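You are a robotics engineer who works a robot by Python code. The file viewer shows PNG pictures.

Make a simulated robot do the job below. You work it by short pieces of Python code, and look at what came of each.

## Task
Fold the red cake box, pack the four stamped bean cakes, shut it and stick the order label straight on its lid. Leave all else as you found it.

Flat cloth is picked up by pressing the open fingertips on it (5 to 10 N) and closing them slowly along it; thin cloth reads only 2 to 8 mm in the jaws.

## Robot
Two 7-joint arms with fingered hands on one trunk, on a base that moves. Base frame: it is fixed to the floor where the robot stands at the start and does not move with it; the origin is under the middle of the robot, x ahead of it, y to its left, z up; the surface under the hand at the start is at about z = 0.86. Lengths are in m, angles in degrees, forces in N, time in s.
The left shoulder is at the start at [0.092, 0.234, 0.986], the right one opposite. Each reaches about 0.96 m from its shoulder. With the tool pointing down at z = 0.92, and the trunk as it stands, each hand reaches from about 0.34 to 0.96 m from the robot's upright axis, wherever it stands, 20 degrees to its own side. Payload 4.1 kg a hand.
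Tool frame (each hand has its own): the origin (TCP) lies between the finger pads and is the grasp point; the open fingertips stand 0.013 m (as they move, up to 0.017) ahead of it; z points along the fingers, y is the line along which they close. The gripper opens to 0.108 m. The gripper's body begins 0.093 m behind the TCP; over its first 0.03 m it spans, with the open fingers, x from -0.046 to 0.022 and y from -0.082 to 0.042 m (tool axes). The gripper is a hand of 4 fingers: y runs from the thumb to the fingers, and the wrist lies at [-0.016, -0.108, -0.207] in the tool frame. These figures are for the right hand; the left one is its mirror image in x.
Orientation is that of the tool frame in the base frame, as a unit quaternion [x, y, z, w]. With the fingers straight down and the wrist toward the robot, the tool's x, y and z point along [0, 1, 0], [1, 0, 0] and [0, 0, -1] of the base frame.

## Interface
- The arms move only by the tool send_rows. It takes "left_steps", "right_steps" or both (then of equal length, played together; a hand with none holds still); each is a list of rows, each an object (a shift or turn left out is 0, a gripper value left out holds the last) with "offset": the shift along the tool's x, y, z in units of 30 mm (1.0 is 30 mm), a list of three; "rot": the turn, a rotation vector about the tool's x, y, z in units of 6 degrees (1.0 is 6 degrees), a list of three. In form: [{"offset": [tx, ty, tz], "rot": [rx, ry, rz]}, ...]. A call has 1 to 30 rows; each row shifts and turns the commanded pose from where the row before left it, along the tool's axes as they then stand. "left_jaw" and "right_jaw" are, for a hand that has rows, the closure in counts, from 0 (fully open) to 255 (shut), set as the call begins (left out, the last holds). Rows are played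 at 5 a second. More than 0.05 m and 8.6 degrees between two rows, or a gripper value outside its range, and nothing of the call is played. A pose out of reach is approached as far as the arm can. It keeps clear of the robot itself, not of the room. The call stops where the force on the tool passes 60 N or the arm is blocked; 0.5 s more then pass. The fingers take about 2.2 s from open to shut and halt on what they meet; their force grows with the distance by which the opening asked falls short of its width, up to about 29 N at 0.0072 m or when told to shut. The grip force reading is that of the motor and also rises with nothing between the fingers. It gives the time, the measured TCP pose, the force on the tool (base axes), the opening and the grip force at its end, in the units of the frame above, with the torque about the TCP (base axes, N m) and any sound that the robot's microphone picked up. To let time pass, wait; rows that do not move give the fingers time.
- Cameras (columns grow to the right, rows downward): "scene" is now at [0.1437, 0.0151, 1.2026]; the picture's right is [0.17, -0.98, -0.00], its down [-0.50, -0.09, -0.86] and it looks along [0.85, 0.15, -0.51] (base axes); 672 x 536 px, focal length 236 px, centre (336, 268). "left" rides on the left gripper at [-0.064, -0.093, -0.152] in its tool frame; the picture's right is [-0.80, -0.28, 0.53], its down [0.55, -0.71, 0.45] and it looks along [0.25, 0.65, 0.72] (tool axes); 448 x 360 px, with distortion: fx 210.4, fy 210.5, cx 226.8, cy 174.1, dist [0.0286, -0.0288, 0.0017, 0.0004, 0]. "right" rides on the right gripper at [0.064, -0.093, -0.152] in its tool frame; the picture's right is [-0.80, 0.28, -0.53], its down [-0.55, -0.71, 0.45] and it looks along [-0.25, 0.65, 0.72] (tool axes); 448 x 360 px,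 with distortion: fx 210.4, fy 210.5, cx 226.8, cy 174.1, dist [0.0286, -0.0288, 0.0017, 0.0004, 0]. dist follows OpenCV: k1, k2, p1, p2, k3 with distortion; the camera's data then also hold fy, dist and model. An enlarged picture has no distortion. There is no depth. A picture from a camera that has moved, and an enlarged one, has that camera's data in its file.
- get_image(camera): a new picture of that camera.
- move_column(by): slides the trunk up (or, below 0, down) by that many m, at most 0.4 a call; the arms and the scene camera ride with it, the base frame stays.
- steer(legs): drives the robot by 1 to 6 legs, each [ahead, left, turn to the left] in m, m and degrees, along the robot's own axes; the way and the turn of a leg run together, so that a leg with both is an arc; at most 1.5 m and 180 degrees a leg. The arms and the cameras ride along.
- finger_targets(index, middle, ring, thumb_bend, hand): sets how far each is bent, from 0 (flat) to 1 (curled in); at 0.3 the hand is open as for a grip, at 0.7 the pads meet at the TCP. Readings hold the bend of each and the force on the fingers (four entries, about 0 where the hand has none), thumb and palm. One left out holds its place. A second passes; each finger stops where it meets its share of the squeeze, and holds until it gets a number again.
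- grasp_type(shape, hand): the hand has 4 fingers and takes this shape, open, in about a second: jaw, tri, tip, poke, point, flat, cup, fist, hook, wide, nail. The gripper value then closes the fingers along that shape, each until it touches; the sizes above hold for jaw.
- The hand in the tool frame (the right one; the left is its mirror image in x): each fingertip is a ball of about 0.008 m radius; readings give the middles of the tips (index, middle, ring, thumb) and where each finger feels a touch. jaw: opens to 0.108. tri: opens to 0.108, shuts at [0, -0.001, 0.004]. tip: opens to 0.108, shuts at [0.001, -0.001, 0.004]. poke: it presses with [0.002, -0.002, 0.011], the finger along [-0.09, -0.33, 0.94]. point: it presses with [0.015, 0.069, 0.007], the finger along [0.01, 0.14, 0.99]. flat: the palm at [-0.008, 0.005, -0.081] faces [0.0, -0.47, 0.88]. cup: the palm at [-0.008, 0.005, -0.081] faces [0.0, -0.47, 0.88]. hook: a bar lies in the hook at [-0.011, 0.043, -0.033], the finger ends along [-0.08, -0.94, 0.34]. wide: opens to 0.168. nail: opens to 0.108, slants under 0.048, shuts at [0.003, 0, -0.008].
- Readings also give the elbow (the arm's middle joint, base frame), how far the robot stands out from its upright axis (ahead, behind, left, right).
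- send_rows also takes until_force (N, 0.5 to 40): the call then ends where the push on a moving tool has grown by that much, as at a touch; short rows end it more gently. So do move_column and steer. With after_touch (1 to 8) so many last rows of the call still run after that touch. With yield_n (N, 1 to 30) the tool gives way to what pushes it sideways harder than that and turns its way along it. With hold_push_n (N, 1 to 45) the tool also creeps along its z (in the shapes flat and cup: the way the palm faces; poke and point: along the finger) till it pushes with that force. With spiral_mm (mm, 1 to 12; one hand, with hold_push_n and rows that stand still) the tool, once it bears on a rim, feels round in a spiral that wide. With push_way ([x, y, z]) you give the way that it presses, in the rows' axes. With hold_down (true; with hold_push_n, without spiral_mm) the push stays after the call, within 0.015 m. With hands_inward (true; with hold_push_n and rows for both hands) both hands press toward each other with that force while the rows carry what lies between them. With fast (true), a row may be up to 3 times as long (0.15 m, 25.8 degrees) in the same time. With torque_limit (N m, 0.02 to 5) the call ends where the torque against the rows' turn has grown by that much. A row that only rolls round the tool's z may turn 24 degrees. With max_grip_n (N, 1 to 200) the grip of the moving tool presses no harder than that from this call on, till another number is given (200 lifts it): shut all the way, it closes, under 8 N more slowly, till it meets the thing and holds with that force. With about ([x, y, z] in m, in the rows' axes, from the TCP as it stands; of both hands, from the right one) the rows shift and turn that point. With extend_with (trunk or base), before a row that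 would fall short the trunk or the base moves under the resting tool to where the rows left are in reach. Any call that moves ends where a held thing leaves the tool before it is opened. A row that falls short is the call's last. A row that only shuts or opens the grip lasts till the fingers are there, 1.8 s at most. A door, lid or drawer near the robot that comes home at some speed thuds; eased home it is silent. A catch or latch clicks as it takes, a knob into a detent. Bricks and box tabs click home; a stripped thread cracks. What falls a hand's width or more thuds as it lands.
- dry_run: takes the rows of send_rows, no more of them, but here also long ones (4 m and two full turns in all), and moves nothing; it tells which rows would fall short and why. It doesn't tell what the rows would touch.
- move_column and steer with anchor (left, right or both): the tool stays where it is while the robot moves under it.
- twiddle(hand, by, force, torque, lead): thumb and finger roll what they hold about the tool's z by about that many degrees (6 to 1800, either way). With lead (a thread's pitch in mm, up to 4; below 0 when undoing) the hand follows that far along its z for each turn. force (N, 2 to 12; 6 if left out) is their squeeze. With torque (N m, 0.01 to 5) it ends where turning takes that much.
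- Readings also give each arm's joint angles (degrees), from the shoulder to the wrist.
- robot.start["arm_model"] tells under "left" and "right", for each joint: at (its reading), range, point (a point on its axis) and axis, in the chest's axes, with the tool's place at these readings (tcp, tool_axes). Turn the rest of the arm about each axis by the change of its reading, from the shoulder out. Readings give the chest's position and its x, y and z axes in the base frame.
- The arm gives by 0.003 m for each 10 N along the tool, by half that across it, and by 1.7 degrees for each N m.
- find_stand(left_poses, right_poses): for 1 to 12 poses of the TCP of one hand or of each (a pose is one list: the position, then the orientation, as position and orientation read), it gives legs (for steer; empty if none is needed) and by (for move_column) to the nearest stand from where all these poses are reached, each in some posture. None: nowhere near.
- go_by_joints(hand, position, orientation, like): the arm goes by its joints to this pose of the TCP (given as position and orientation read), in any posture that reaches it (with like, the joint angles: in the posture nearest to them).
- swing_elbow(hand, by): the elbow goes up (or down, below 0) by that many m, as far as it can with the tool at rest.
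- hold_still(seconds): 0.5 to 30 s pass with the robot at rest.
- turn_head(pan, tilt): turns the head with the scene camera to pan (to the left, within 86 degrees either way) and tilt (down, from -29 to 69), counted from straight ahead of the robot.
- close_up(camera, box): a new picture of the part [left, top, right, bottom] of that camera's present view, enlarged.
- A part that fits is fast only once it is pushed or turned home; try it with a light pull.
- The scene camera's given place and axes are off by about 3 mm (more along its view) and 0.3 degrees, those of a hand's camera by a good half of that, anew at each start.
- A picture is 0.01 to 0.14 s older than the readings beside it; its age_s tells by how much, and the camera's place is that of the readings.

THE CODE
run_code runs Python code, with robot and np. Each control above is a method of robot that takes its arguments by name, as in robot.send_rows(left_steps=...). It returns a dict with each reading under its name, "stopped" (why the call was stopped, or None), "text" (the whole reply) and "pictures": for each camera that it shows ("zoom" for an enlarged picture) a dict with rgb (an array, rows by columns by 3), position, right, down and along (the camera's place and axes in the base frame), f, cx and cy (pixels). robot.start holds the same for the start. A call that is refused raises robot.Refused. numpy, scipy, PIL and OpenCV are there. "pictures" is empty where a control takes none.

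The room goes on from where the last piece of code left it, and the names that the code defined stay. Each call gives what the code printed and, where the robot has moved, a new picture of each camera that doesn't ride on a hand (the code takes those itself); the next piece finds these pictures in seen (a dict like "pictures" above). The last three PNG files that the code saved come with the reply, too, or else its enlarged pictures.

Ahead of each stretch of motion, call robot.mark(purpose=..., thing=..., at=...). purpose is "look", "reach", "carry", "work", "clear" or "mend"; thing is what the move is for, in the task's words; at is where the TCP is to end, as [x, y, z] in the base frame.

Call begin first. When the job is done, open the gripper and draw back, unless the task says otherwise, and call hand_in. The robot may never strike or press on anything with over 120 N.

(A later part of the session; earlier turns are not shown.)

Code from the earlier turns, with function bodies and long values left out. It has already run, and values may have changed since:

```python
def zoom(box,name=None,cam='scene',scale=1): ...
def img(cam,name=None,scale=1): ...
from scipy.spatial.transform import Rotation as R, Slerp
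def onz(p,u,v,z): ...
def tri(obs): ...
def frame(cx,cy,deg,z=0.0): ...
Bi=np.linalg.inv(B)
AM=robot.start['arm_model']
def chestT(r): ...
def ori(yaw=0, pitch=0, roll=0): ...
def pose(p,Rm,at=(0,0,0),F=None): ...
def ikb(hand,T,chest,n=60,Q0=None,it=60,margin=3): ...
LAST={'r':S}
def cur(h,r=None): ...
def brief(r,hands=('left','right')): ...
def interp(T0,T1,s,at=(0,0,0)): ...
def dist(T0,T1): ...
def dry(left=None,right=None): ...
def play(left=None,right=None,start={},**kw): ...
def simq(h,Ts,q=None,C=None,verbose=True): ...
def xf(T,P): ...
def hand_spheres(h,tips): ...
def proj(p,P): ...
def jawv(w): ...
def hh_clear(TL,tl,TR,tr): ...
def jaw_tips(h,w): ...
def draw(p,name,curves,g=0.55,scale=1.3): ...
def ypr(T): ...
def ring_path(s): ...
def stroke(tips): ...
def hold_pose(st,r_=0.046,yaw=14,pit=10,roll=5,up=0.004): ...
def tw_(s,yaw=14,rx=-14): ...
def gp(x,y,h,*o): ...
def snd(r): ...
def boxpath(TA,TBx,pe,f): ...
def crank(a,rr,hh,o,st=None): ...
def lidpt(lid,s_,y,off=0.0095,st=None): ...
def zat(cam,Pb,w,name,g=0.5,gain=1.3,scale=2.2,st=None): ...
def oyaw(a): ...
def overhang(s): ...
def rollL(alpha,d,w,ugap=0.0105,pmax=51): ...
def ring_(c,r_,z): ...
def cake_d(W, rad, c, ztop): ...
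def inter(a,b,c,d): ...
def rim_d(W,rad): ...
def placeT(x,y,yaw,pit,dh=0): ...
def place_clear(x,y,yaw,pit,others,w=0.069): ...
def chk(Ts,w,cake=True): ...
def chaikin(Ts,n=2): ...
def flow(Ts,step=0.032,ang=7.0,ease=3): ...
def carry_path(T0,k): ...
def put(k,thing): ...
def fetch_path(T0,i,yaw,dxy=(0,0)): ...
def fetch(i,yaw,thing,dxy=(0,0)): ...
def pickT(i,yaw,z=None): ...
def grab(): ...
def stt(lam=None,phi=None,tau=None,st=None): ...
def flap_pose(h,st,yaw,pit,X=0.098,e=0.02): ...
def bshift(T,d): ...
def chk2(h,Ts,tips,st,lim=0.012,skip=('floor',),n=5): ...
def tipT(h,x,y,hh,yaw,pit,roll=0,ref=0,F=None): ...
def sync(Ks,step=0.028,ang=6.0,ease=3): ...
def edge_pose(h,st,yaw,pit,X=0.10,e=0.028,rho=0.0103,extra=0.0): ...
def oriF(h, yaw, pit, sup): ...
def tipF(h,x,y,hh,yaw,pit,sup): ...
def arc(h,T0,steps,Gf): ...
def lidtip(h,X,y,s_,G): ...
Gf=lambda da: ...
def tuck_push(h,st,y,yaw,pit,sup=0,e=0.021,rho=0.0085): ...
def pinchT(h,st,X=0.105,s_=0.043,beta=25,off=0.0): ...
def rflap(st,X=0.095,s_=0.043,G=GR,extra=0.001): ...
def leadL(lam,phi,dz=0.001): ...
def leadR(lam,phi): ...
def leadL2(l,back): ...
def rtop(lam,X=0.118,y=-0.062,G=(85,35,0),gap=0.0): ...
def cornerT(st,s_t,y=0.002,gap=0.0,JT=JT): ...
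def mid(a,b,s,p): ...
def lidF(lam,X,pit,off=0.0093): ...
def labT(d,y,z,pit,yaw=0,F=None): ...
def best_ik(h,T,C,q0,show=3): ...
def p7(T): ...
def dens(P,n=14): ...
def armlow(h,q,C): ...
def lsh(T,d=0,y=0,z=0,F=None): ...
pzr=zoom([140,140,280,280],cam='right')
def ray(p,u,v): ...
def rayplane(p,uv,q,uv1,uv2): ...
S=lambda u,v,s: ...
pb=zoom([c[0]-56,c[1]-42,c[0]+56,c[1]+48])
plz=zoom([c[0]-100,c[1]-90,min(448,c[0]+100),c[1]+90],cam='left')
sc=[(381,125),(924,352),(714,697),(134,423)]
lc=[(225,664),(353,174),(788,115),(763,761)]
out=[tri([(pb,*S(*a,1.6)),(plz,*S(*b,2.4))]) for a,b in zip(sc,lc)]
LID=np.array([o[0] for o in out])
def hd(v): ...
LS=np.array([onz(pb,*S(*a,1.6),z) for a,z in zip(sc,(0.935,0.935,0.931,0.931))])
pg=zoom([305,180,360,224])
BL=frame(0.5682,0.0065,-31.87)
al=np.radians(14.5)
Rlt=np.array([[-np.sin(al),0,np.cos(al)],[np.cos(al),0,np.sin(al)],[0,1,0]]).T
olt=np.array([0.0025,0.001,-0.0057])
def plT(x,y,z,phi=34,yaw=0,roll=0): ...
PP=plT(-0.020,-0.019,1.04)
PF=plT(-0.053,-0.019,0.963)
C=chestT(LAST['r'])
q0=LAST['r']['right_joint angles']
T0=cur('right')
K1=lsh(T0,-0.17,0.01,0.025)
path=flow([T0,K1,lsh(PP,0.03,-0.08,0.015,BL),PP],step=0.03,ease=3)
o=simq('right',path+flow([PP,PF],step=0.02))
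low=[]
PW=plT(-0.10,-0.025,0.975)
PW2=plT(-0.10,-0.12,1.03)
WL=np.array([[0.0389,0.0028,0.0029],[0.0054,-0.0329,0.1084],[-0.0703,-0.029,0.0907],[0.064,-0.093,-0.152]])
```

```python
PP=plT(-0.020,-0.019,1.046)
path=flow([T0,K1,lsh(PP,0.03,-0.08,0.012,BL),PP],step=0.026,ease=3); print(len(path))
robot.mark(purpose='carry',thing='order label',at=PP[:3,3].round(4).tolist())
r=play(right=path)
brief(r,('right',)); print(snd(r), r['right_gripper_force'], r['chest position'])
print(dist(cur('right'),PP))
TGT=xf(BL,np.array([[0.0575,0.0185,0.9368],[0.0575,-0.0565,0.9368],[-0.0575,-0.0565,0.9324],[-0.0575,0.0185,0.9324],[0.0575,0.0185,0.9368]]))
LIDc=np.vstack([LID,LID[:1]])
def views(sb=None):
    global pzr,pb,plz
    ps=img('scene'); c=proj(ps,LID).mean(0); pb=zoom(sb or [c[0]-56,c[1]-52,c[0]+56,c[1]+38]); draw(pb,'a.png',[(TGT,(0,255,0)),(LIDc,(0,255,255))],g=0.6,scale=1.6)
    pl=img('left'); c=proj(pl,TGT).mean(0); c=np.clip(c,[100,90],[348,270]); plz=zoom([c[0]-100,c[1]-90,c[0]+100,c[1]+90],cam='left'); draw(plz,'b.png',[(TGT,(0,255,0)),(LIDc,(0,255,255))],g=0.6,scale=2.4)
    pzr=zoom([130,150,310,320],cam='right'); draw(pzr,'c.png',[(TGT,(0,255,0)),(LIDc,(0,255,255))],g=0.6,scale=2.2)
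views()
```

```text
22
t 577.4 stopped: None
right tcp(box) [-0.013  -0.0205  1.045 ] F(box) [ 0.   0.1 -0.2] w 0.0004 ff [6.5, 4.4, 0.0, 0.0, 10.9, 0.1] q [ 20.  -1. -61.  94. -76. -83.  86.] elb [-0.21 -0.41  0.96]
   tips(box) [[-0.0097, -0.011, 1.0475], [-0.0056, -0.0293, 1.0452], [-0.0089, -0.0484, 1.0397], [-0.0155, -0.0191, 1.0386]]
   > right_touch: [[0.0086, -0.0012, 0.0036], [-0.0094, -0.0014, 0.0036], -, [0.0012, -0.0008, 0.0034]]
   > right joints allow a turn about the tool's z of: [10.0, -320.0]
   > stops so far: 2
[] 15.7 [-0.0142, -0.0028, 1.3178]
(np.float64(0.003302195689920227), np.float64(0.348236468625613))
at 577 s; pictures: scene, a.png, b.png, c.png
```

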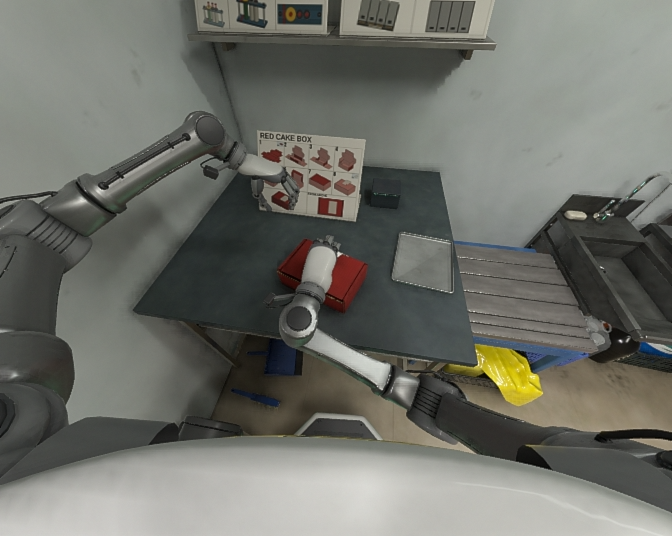

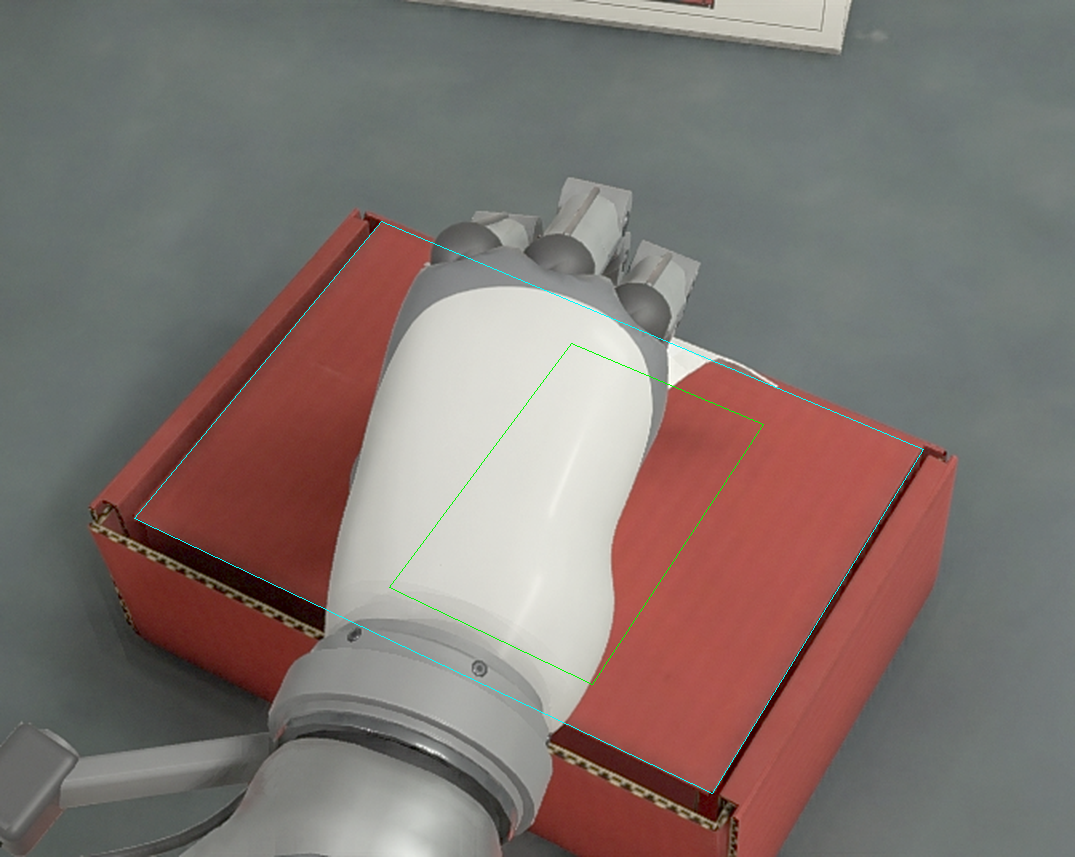

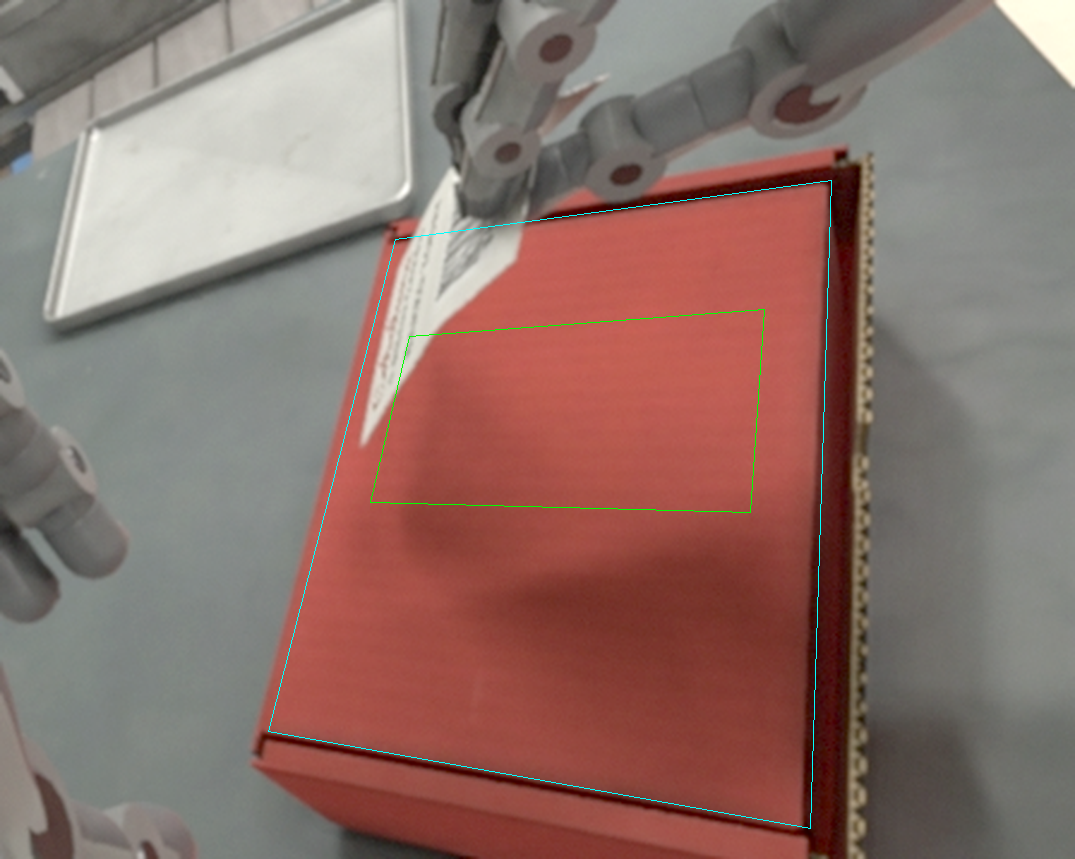

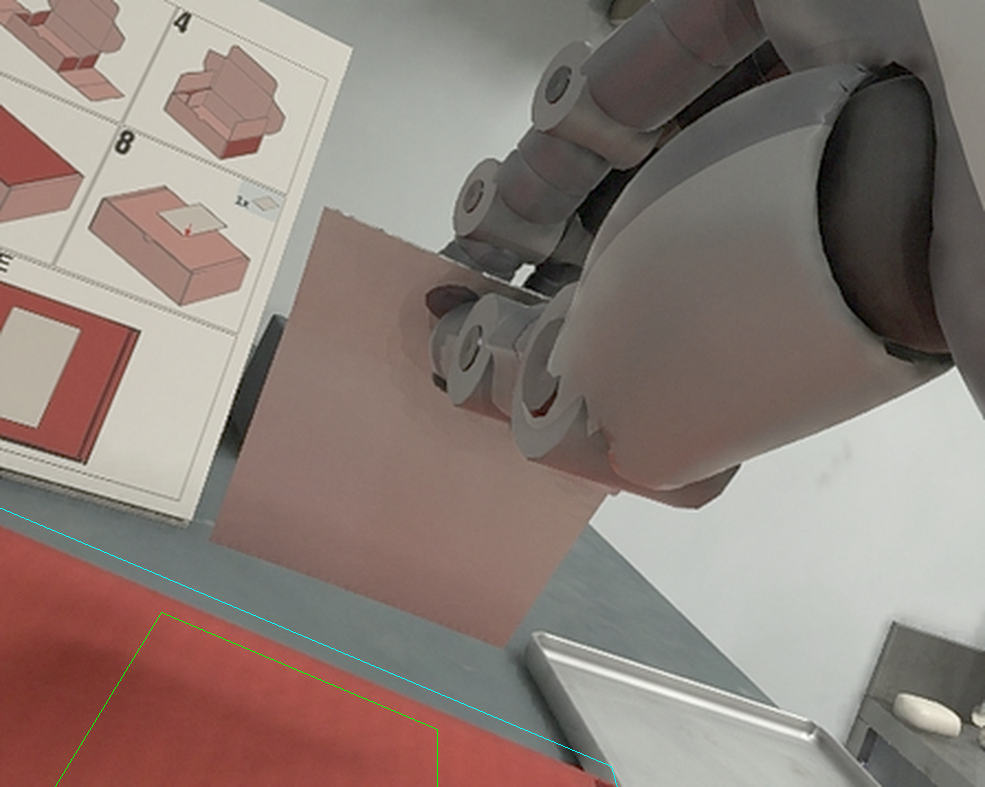

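```python
BLi=np.linalg.inv(BL)
fl=tri([(plz,*S(361,449,2.4)),(pzr,*S(210,541,2.2))]); fr=tri([(pb,*S(779,386,1.6)),(pzr,*S(502,648,2.2)),(plz,*S(398,268,2.4))]); nl=tri([(plz,*S(515,262,2.4)),(pzr,*S(326,208,2.2))])
fr2=tri([(pzr,*S(502,648,2.2)),(plz,*S(398,268,2.4))])
for a in (nl,fl,fr,fr2): print(xf(BLi,a[0][None]).round(4),np.round(a[1],4))
W=xf(BLi,np.array([nl[0],fl[0],fr[0]])); print(np.linalg.norm(W[0]-W[1]),np.linalg.norm(W[1]-W[2]),hd(W[1]-W[0]),hd(W[1]-W[2])-90)
print(xf(np.linalg.inv(cur('right')),np.array([nl[0],fl[0],fr[0]])).round(4))
z1=zoom([225,170,345,290],cam='left'); draw(z1,'a.png',[],g=0.6,scale=2.2)
```

```text
[[-0.0208  0.0173  1.049 ]] [0.0018 0.0018]
[[0.0523 0.0133 0.9604]] [0.0024 0.0024]
[[ 0.0532 -0.0635  0.9648]] [0.0005 0.0026 0.0026]
[[ 0.0536 -0.0641  0.9642]] [0.0026 0.0026]
0.114939590308433 0.07686143895046815 -3.192967211041591 0.6374078294124104
[[ 0.0382  0.0004  0.0028]
 [ 0.0066 -0.032   0.1084]
 [-0.0672 -0.0284  0.0874]]
at 577 s; pictures: a.png
```

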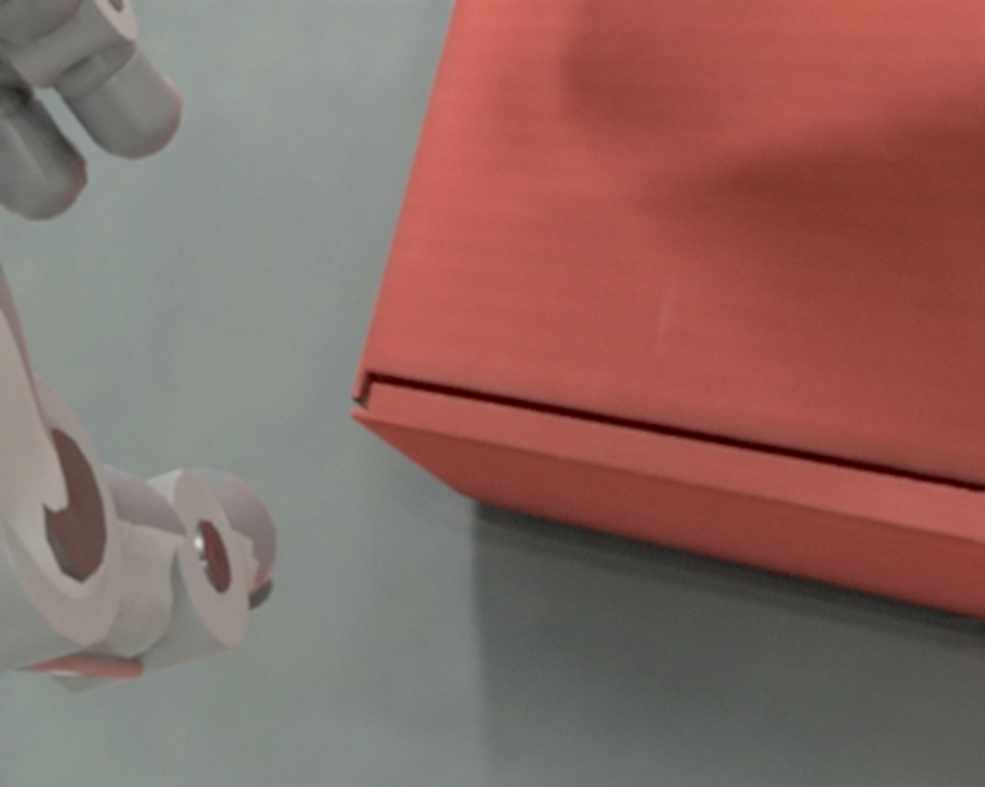

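```python
ip=tri([(plz,*S(626,174,2.4)),(pzr,*S(470,346,2.2))]); mp=tri([(plz,*S(800,103,2.4)),(pzr,*S(540,368,2.2))])
for a,rp in((ip,36),(mp,48)):
    d=np.linalg.norm(a[0]-plz['position']); print(xf(BLi,a[0][None]).round(4),np.round(a[1],4),'r',rp/2.4/plz['f']*d)
print(xf(BLi,cur('right')[:3,3][None]))
Sp,N=hand_spheres('right',np.array(LAST['r']['right_fingertips'])); Wb=xf(BLi@cur('right'),Sp[:,:3])
for n in sorted(set(N)):
    m=N==n; i=(Wb[m,2]-Sp[m,3]).argmin(); print(n,Wb[m][i].round(3),(Wb[m,2]-Sp[m,3]).min().round(4))
z1=zoom([270,60,448,200],cam='left'); draw(z1,'a.png',[],g=0.6,scale=2.2)
```

```text
[[-0.0398 -0.0148  1.0397]] [0.0018 0.0018] r 0.01047423713343562
[[-0.0747 -0.0207  1.0453]] [0.0022 0.0022] r 0.013777412667665283
[[-0.0151 -0.0204  1.045 ]]
camera [-0.217  0.     1.056] 1.0298
index [-0.016 -0.013  1.055] 1.0469
index tip [-0.012 -0.011  1.048] 1.0395
middle [-0.01  -0.031  1.054] 1.0459
middle tip [-0.008 -0.029  1.045] 1.0372
palm [-0.146 -0.077  1.074] 1.0418
ring [-0.014 -0.051  1.048] 1.0396
ring tip [-0.011 -0.048  1.04 ] 1.0317
thumb [-0.077 -0.029  1.035] 1.0213
thumb tip [-0.018 -0.019  1.039] 1.0306
wrist [-0.29  -0.099  1.062] 1.0123
at 577 s; pictures: a.png
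```

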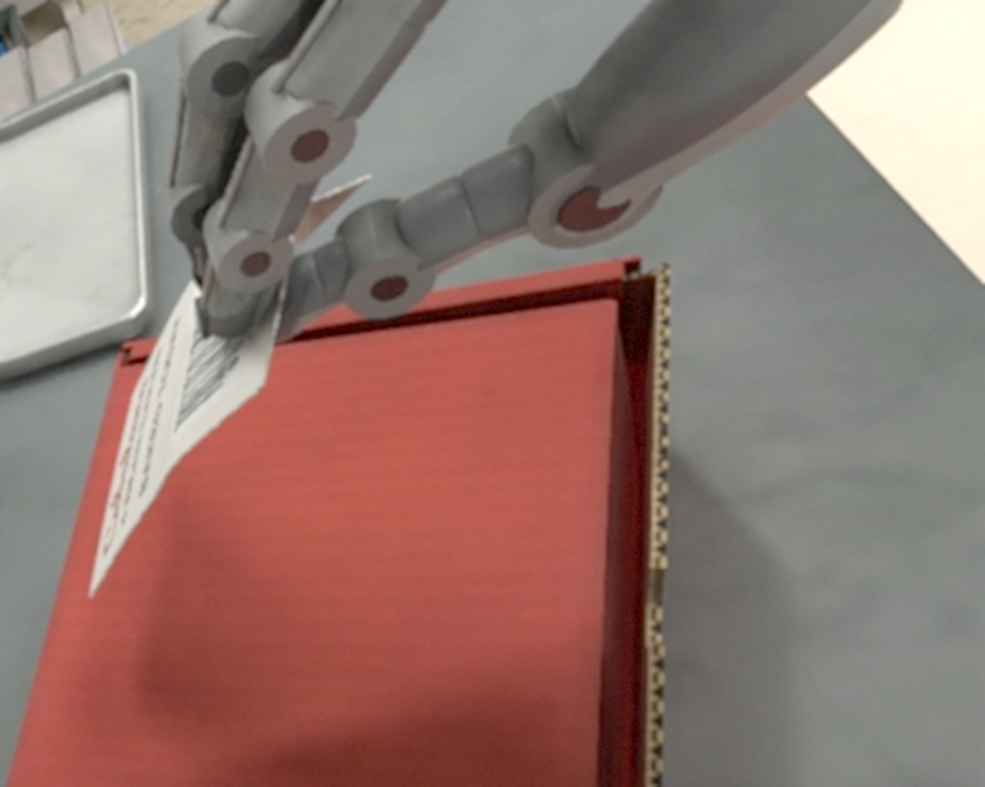

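```python
Tn=cur('right'); NE=xf(BLi@Tn,olt[None])[0]; print(NE)
def plR(x,y,z,roll=2.5,yaw=-0.5,dphi=0):
    Rm=R.from_euler('z',yaw,degrees=True).as_matrix()@R.from_euler('x',roll,degrees=True).as_matrix()@R.from_euler('y',dphi,degrees=True).as_matrix()@(BLi@Tn)[:3,:3]
    return pose((x,y,z),Rm,at=olt,F=BL)
y0=-0.0185
keys=[Tn,plR(-0.0175,y0,1.03),plR(-0.0185,y0,1.02),plR(-0.0335,y0,1.005),plR(-0.0435,y0,0.990),plR(-0.049,y0,0.976),plR(-0.051,y0,0.966)]
path=flow(keys,step=0.008,ease=2); print(len(path)); dry(right=path)
robot.mark(purpose='carry',thing='order label',at=path[-1][:3,3].round(4).tolist())
r=play(right=path)
brief(r,('right',)); print(snd(r), r['right_gripper_force'], r['chest position'])
print(dist(cur('right'),path[-1]), xf(BLi@cur('right'),olt[None]))
views()
```

```text
[-0.0197 -0.0194  1.0493]
13
every row is in reach
right fingertips at the last pose, as now bent (base frame): [[0.528, 0.021, 0.963], [0.522, 0.004, 0.96], [0.509, -0.01, 0.954], [0.519, 0.018, 0.954]]
t 580.5 stopped: None
right tcp(box) [-0.0435 -0.0183  0.9619] F(box) [-0.5  1.1  2.5] w 0.0004 ff [7.3, 5.4, 0.9, 0.1, 11.4, 0.0] q [ 15.  -2. -65.  82. -82. -84. 102.] elb [-0.25 -0.42  0.95]
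   tips(box) [[-0.0401, -0.0089, 0.9649], [-0.0366, -0.0279, 0.9614], [-0.0399, -0.046, 0.9554], [-0.0459, -0.0165, 0.9555]]
   > right_touch: [[0.0088, 0.0004, 0.0027], [-0.0087, -0.001, 0.0032], [-0.0242, -0.0075, 0.0007], [0.0009, -0.0017, 0.0035]]
   > right joints allow a turn about the tool's z of: [10.0, -300.0]
   > stops so far: 2
[] 15.8 [-0.0147, -0.0024, 1.3178]
(np.float64(0.0015113052983272133), np.float64(0.4839405288114258)) [[-0.0501 -0.0173  0.9662]]
at 581 s; pictures: scene, a.png, b.png, c.png
```

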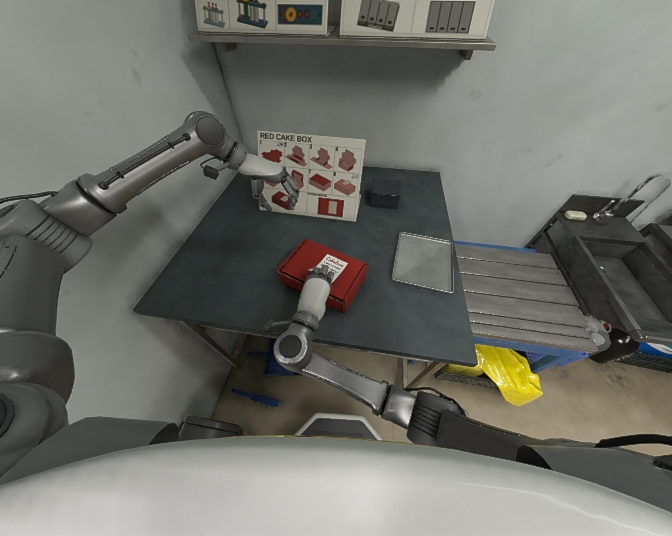

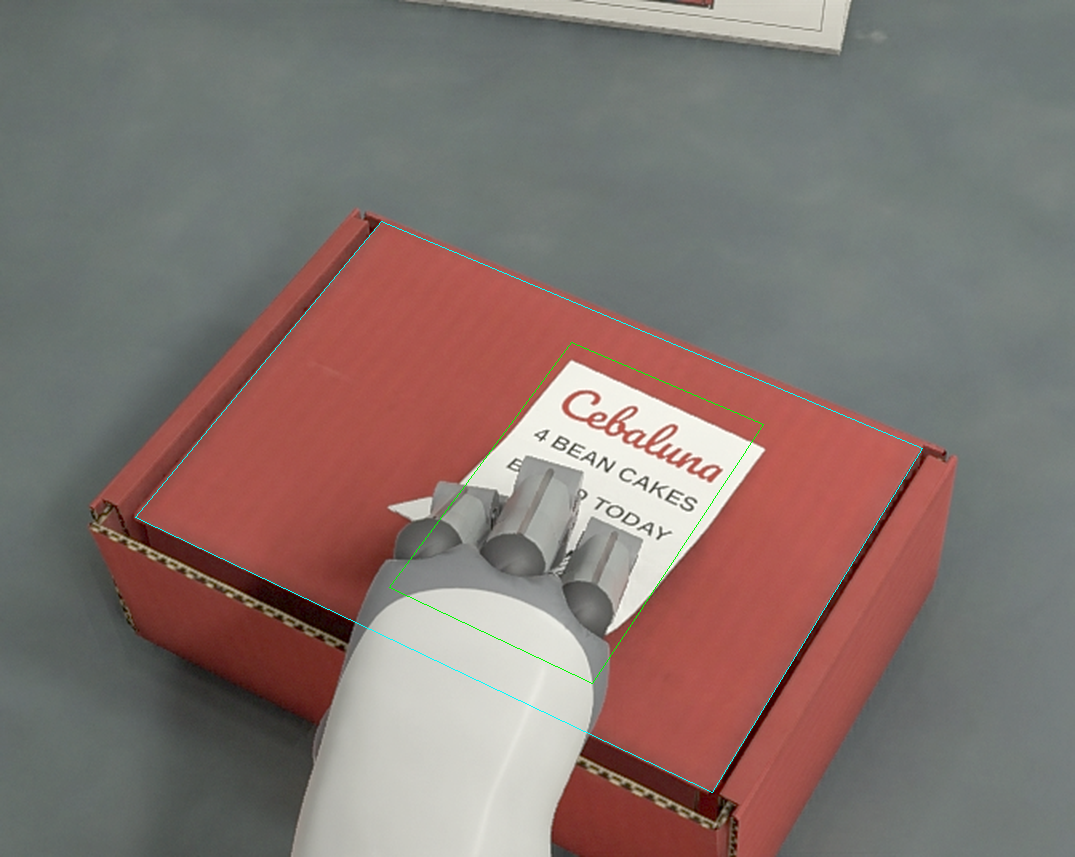

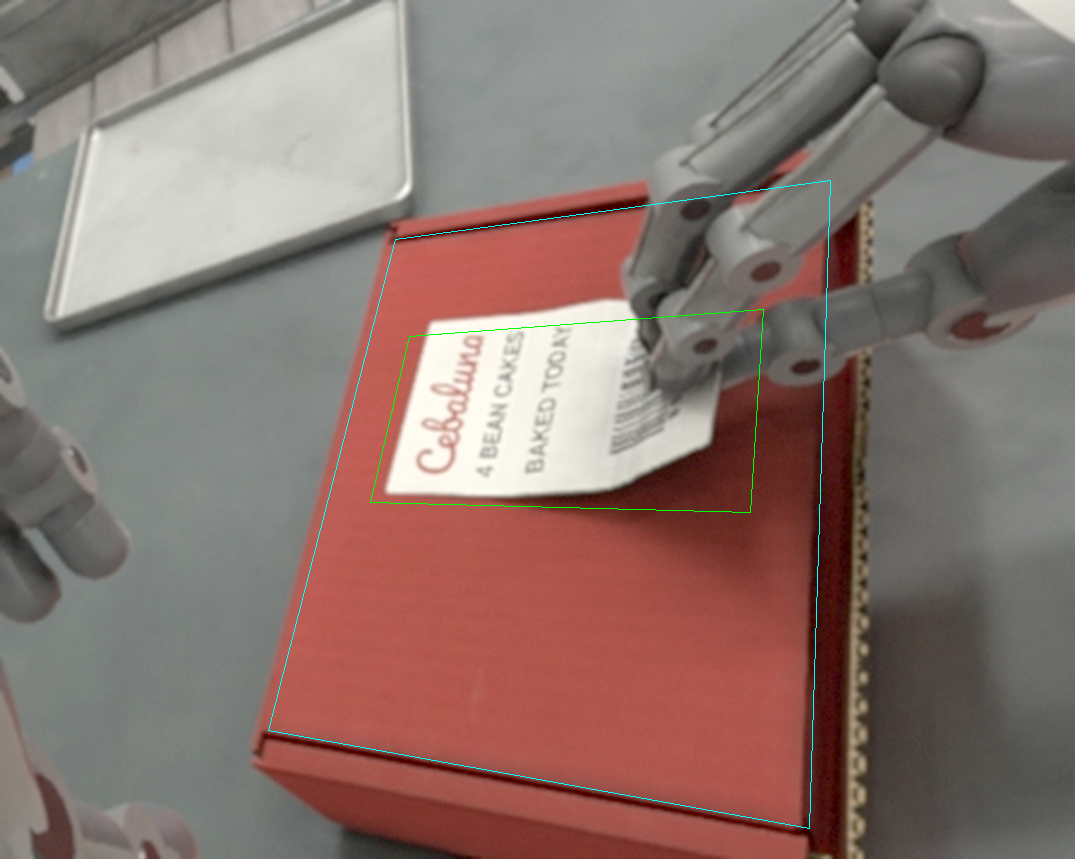

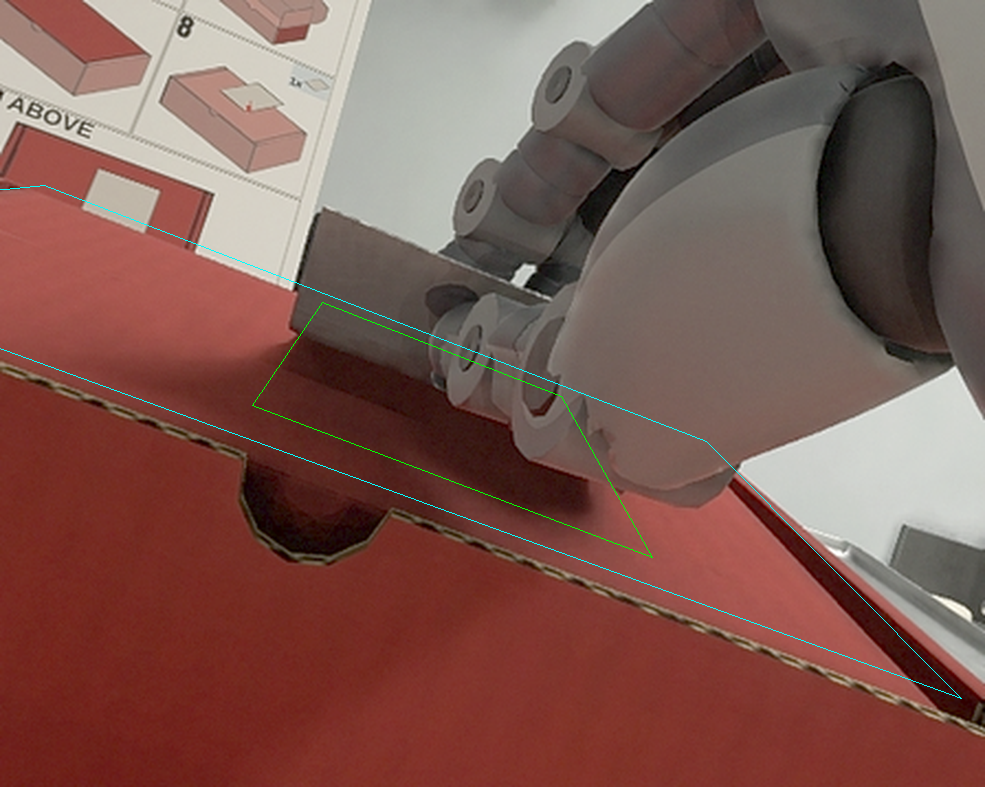

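```python
def onlid(p,u,v,dz=0.0005):
    z=0.935
    for _ in range(4):
        P=onz(p,u,v,z); z=0.9346+0.038*xf(BLi,P[None])[0,0]+dz
    return xf(BLi,P[None])[0]
a=onlid(pb,*S(571,361,1.6)); b=onlid(pb,*S(764,448,1.6)); c2=onlid(pb,*S(519,426,1.6)); d2=onlid(pb,*S(722,515,1.6))
print(a.round(4),b.round(4),hd(a-b)-90,hd(a-c2),hd(b-d2))
a=onlid(plz,*S(385,491,2.4)); b=onlid(plz,*S(430,322,2.4)); c2=onlid(plz,*S(500,496,2.4)); d2=onlid(plz,*S(520,314,2.4))
print(a.round(4),b.round(4),hd(a-b)-90,hd(a-c2),hd(b-d2))
print(xf(BLi,np.array([tri([(pb,*S(571,361,1.6)),(plz,*S(385,491,2.4))])[0],tri([(pb,*S(764,448,1.6)),(plz,*S(430,322,2.4))])[0]])).round(4))
ps=img('scene'); c=proj(ps,TGT).mean(0); z2=zoom([c[0]-24,c[1]-24,c[0]+26,c[1]+16]); draw(z2,'a.png',[(TGT,(0,255,0)),(LIDc,(0,255,255))],g=0.9,scale=1.6)
pl=img('left'); c=proj(pl,TGT).mean(0); z3=zoom([c[0]-50,c[1]-40,c[0]+50,c[1]+40],cam='left'); draw(z3,'b.png',[(TGT,(0,255,0)),(LIDc,(0,255,255))],g=0.9,scale=2.4)
```

```text
[0.0502 0.0142 0.937 ] [ 0.0485 -0.0613  0.9369] -1.2716841301364212 -2.0458617156401253 1.0857915757682122
[0.0527 0.014  0.9371] [ 0.0504 -0.0623  0.937 ] -1.7414154517566232 -1.5078100846081208 0.4293046175089944
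[[ 0.0517  0.0144  0.9368]
 [ 0.0493 -0.0615  0.9374]]
at 581 s; pictures: a.png, b.png
```

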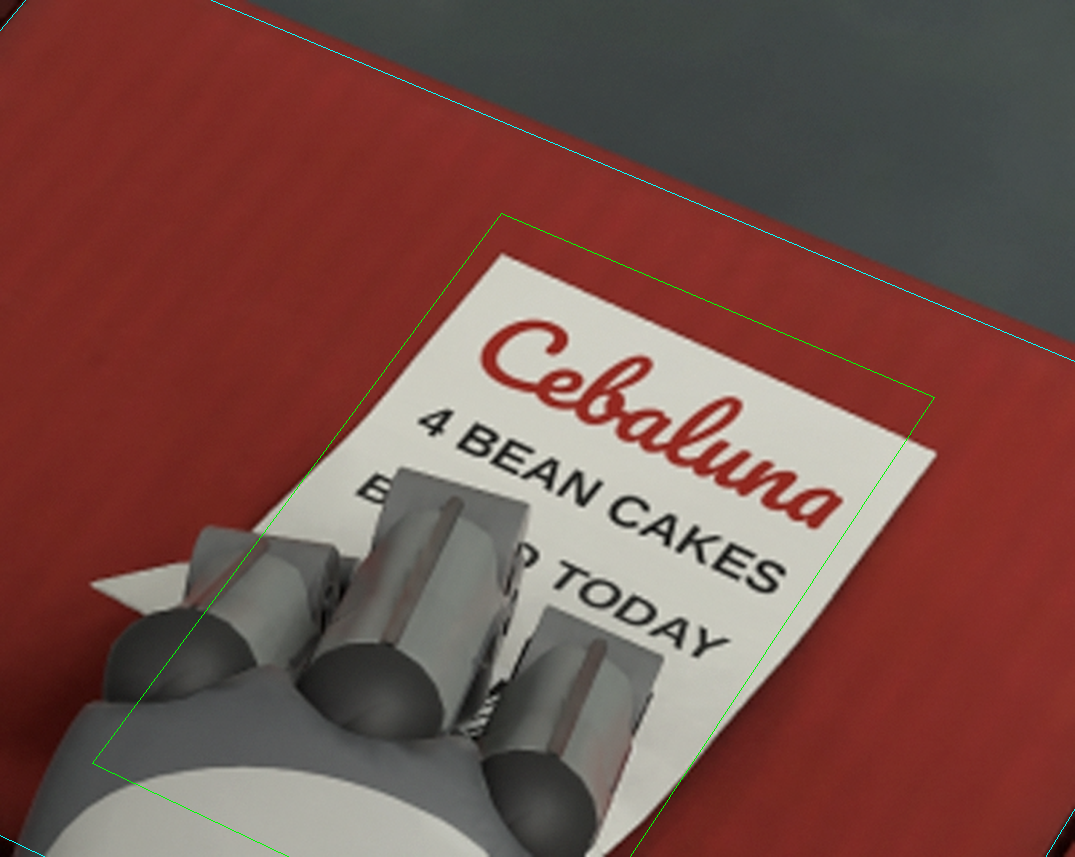

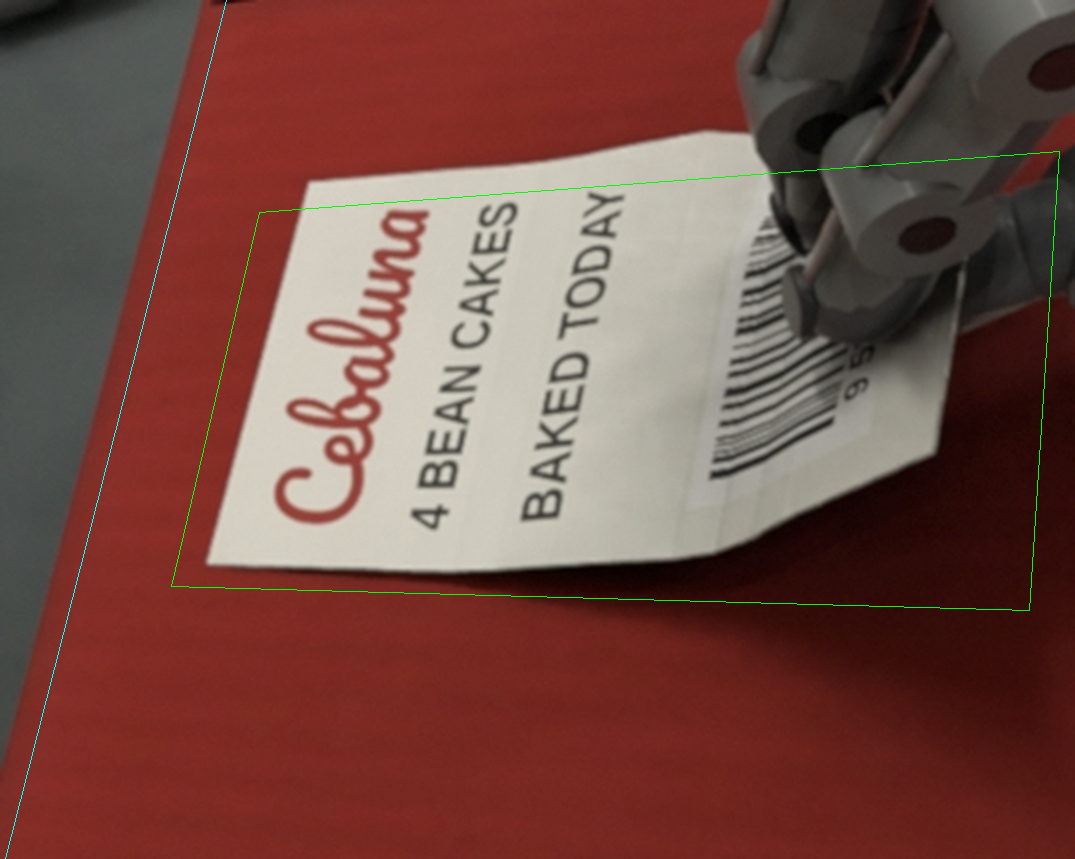

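```python
def lidz(x): return 0.9346+0.038*x
def dabT(x,y,dz,yaw=-70,pit=0,roll=0): return pose((x,y,lidz(x)+0.0135+dz),ori(yaw,pit,roll),F=BL)
C=chestT(LAST['r']); ql=LAST['r']['left_joint angles']
tl=jaw_tips('left',0.028)
print(np.array(LAST['r']['left_fingertips']))
for yaw in (-60,-70,-80):
    D=dabT(0.028,-0.023,0,yaw,2)
    print(yaw,best_ik('left',D,C,ql)[1],hh_clear(D,tl,cur('right'),np.array(LAST['r']['right_fingertips'])),hh_clear(D,tl,cur('right'),jaw_tips('right',0.018)))
    print(xf(BLi@D,tl).round(4).tolist())
D0=dabT(0.029,-0.023,0.008,-72,2)
pathL=flow([cur('left'),dabT(0.040,0.0,0.075,-68,3),dabT(0.031,-0.022,0.035,-72,2),D0],step=0.024,ease=3)
print(len(pathL),min(hh_clear(T,jaw_tips('left',0.04),cur('right'),np.array(LAST['r']['right_fingertips'])) for T in pathL)); dry(left=pathL)
```

```text
[[-0.0082  0.0307  0.0057]
 [ 0.0101  0.0308  0.0031]
 [ 0.0266  0.0324 -0.0001]
 [ 0.0032 -0.032   0.0026]]
-60 ('near', [[53.0, 40.0, -60.0, 102.0, 81.0, -56.0, -24.0]], [[0.41, 0.37, 1.17]]) (0.035, 'thumb', 'index tip') (0.026, 'thumb', 'index tip')
[[0.0312, -0.0465, 0.945], [0.0477, -0.0372, 0.945], [0.0633, -0.0281, 0.949], [0.0178, -0.0031, 0.9447]]
-70 ('near', [[54.0, 38.0, -57.0, 97.0, 89.0, -62.0, -38.0]], [[0.42, 0.36, 1.17]]) (0.042, 'thumb', 'index tip') (0.033, 'thumb', 'index tip')
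[[0.027, -0.0467, 0.945], [0.045, -0.0404, 0.945], [0.0618, -0.0341, 0.949], [0.0214, -0.0016, 0.9447]]
-80 ('near', [[56.0, 36.0, -56.0, 92.0, 95.0, -68.0, -51.0]], [[0.42, 0.34, 1.17]]) (0.048, 'thumb', 'index tip') (0.038, 'index', 'ring tip')
[[0.0229, -0.0461, 0.945], [0.0417, -0.0431, 0.945], [0.0594, -0.0398, 0.949], [0.0252, -0.0008, 0.9447]]
12 (0.046, 'thumb', 'index tip')
every row is in reach
left fingertips at the last pose, as now bent (base frame): [[0.566, -0.058, 0.955], [0.584, -0.062, 0.956], [0.6, -0.067, 0.96], [0.592, 0.001, 0.955]]
at 581 s; pictures: scene
```

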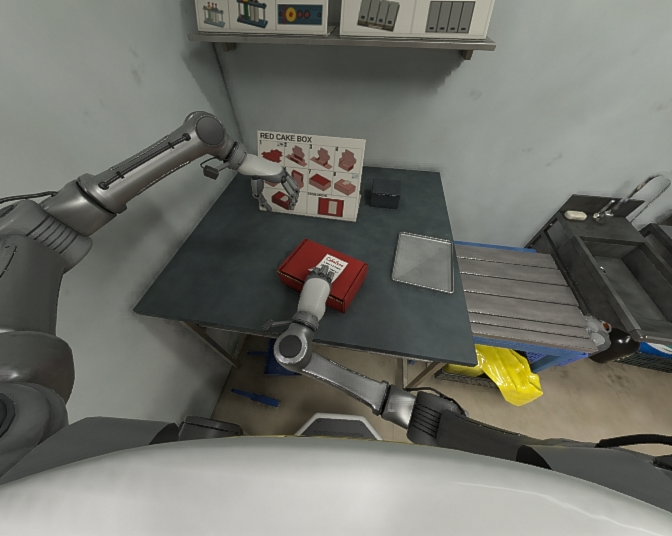

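```python
D0=dabT(0.029,-0.023,0.008,-72,3)
pathL=flow([cur('left'),dabT(0.040,0.0,0.075,-68,3),dabT(0.031,-0.022,0.035,-72,3),D0],step=0.024,ease=3)
robot.mark(purpose='reach',thing='order label',at=D0[:3,3].round(4).tolist())
r=play(left=pathL,left_jaw=jawv(0.03))
brief(r,('left',))
if not r['stopped']:
    Tn=cur('left'); DP=[interp(Tn,dabT(0.029,-0.023,-0.005,-72,3),s) for s in (0.25,0.5,0.62,0.74,0.86,1.0)]
    robot.mark(purpose='work',thing='order label',at=DP[-1][:3,3].round(4).tolist())
    r=play(left=DP,until_force=7)
    brief(r); print(snd(r))
views()
```

```text
t 584.2 stopped: None
left tcp(box) [ 0.032  -0.0237  0.9594] F(box) [ 0.1 -0.8  0.2] w 0.0311 ff [0.0, 0.0, 0.0, 0.0, 0.1, 0.0] q [ 55.  38. -56.  98.  91. -64. -40.] elb [-0.31  0.21  1.17]
   tips(box) [[0.0307, -0.0483, 0.9567], [0.0488, -0.042, 0.9559], [0.0645, -0.0376, 0.9608], [0.025, -0.0007, 0.9549]]
   > right_touch: [[0.009, -0.0017, 0.0036], [-0.0087, -0.0008, 0.0028], [-0.0236, -0.0064, -0.0007], [0.0008, -0.0006, 0.0027]]
   > left joints allow a turn about the tool's z of: [150.0, -130.0]
   > stops so far: 2
t 586.0 stopped: stopped in row 6 (left hand): the force on the tool changed by as much as was asked; the commanded pose now lies on the row's line, as far along as the tool got
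left tcp(box) [ 0.032  -0.0236  0.9489] F(box) [0.8 0.4 0.5] w 0.031 ff [0.0, 0.0, 0.1, 0.0, 0.9, 0.0] q [ 54.  38. -56.  97.  90. -63. -41.] elb [-0.32  0.21  1.17]
   tips(box) [[0.0306, -0.0482, 0.9462], [0.0487, -0.0419, 0.9454], [0.0644, -0.0376, 0.9503], [0.025, -0.0006, 0.9444]]
right tcp(box) [-0.0435 -0.0183  0.9614] F(box) [-0.7  0.5  2.4] w 0.0004 ff [6.1, 4.7, 2.2, 0.0, 11.1, 0.1] q [ 16.  -2. -66.  82. -81. -85. 102.] elb [-0.24 -0.41  0.95]
   tips(box) [[-0.04, -0.0089, 0.9644], [-0.0373, -0.027, 0.9615], [-0.0404, -0.0439, 0.955], [-0.0458, -0.0165, 0.9552]]
   > left_touch: [-, -, -, [-0.002, -0.0273, 0.0127]]
   > right_touch: [[0.009, -0.0013, 0.0031], [-0.0087, -0.0009, 0.0024], [-0.0237, -0.0064, -0.0013], [0.0009, -0.0014, 0.0026]]
   > left joints allow a turn about the tool's z of: [150.0, -130.0]
   > stops so far: 2
   > stopped in row 6 (left hand): the force on the tool changed by as much as was asked; the commanded pose now lies on the row's line, as far along as the tool got
[]
at 586 s; pictures: scene, a.png, b.png, c.png
```

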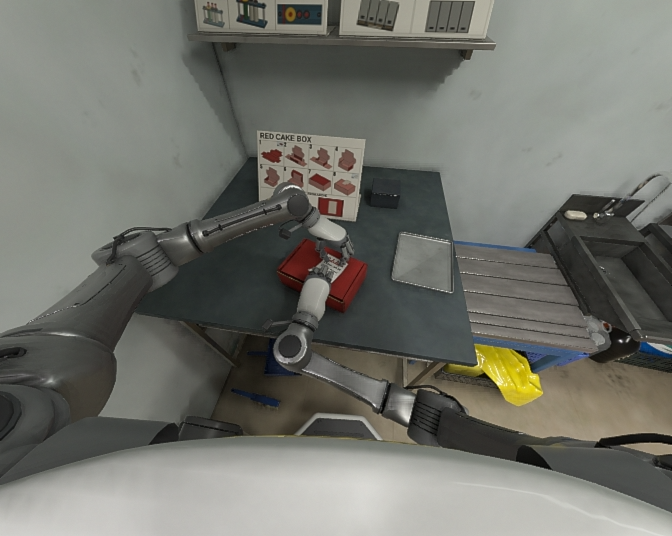

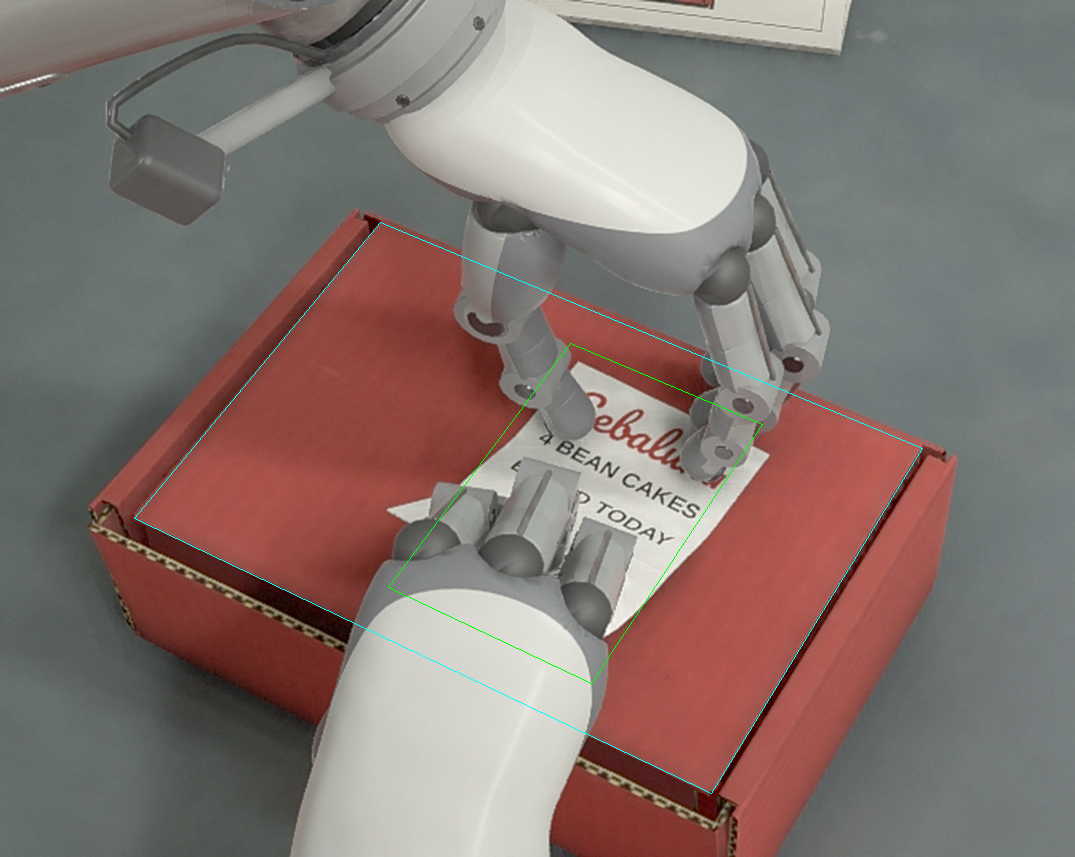

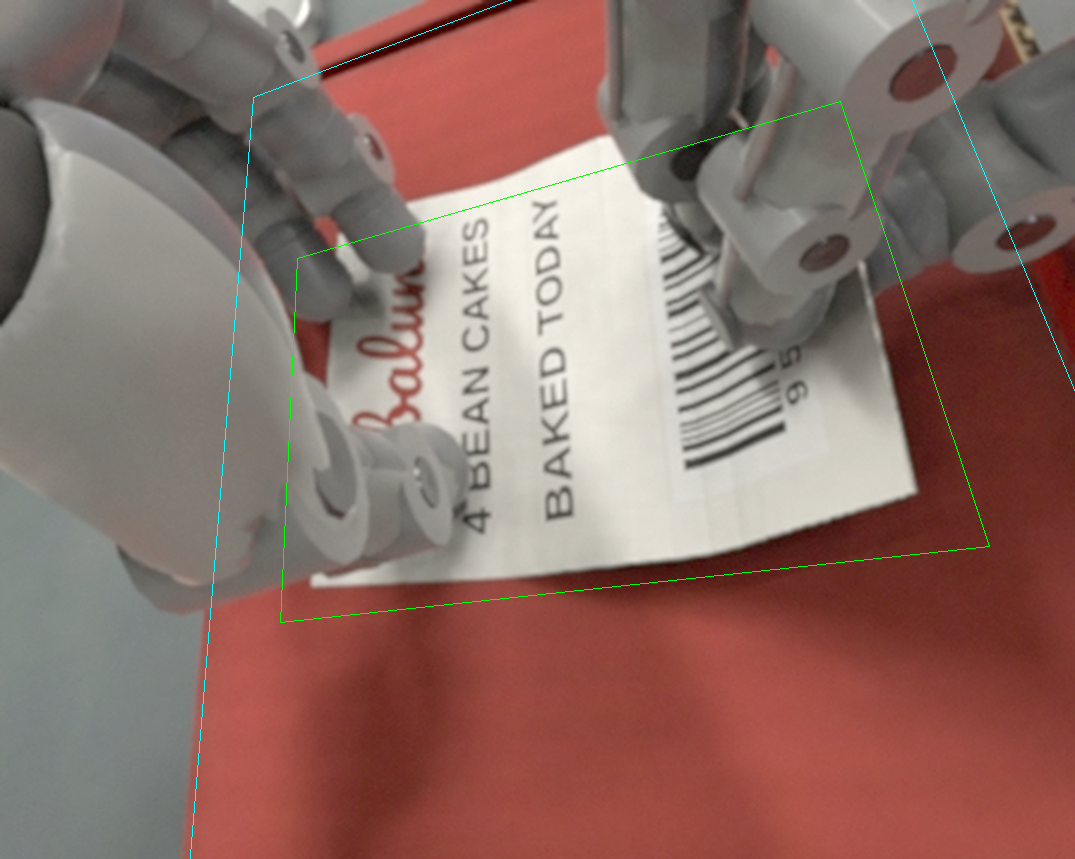

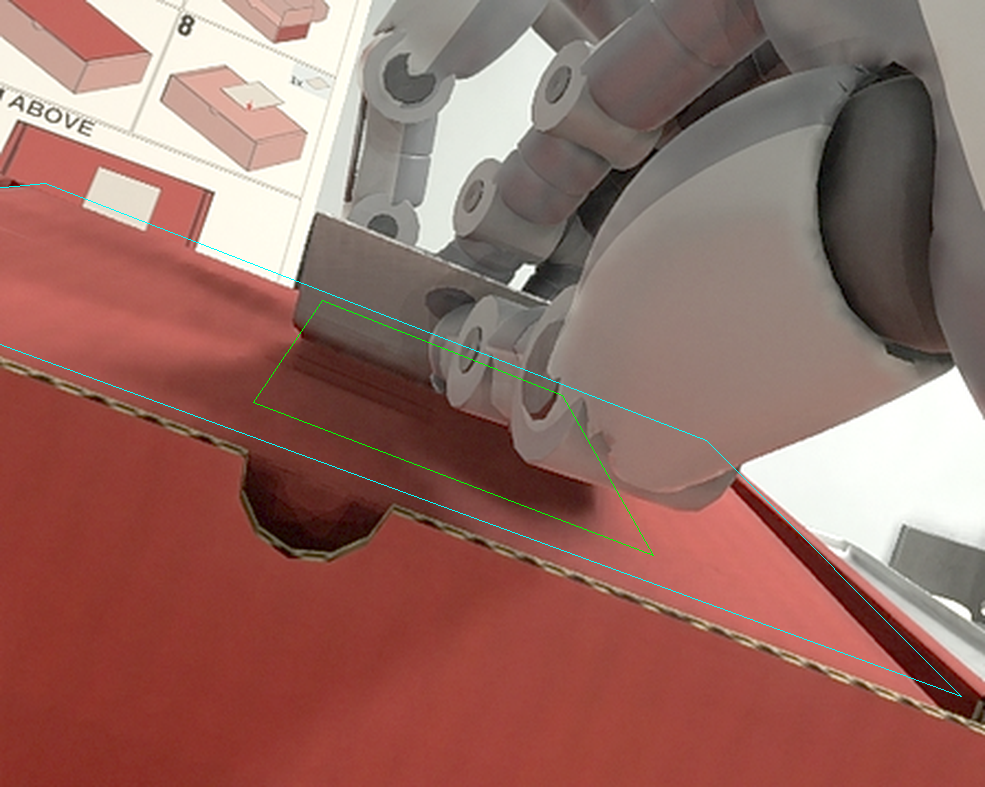

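```python
ps=img('scene'); c=proj(ps,TGT).mean(0); z2=zoom([c[0]-24,c[1]-24,c[0]+26,c[1]+16]); draw(z2,'a.png',[],g=0.9,scale=1.6)
a=onlid(pb,*S(577,362,1.6)); b=onlid(pb,*S(769,453,1.6)); print(a.round(4),b.round(4),hd(a-b)-90)
a=onlid(plz,*S(311,587,2.4)); b=onlid(plz,*S(343,232,2.4)); c2=onlid(plz,*S(530,576,2.4)); print(a.round(4),b.round(4),hd(a-b)-90,hd(a-c2))
a=onlid(plz,*S(189,857,2.4)); b=onlid(plz,*S(207,615,2.4)); print('rear edge',a.round(4),b.round(4),hd(a-b)-90)
pl=img('left'); draw(pl,'b.png',[(TGT,(0,255,0)),(LIDc,(0,255,255))],g=0.7,scale=2.4)
```

```text
[0.051  0.0121 0.937 ] [ 0.0477 -0.0638  0.9369] -2.5445708395304223
[0.0507 0.0132 0.937 ] [ 0.0452 -0.0595  0.9368] -4.350138544238632 -3.306400878856378
rear edge [0.0736 0.0536 0.9379] [0.0742 0.0159 0.9379] 0.8153712550037824
at 586 s; pictures: a.png, b.png
```

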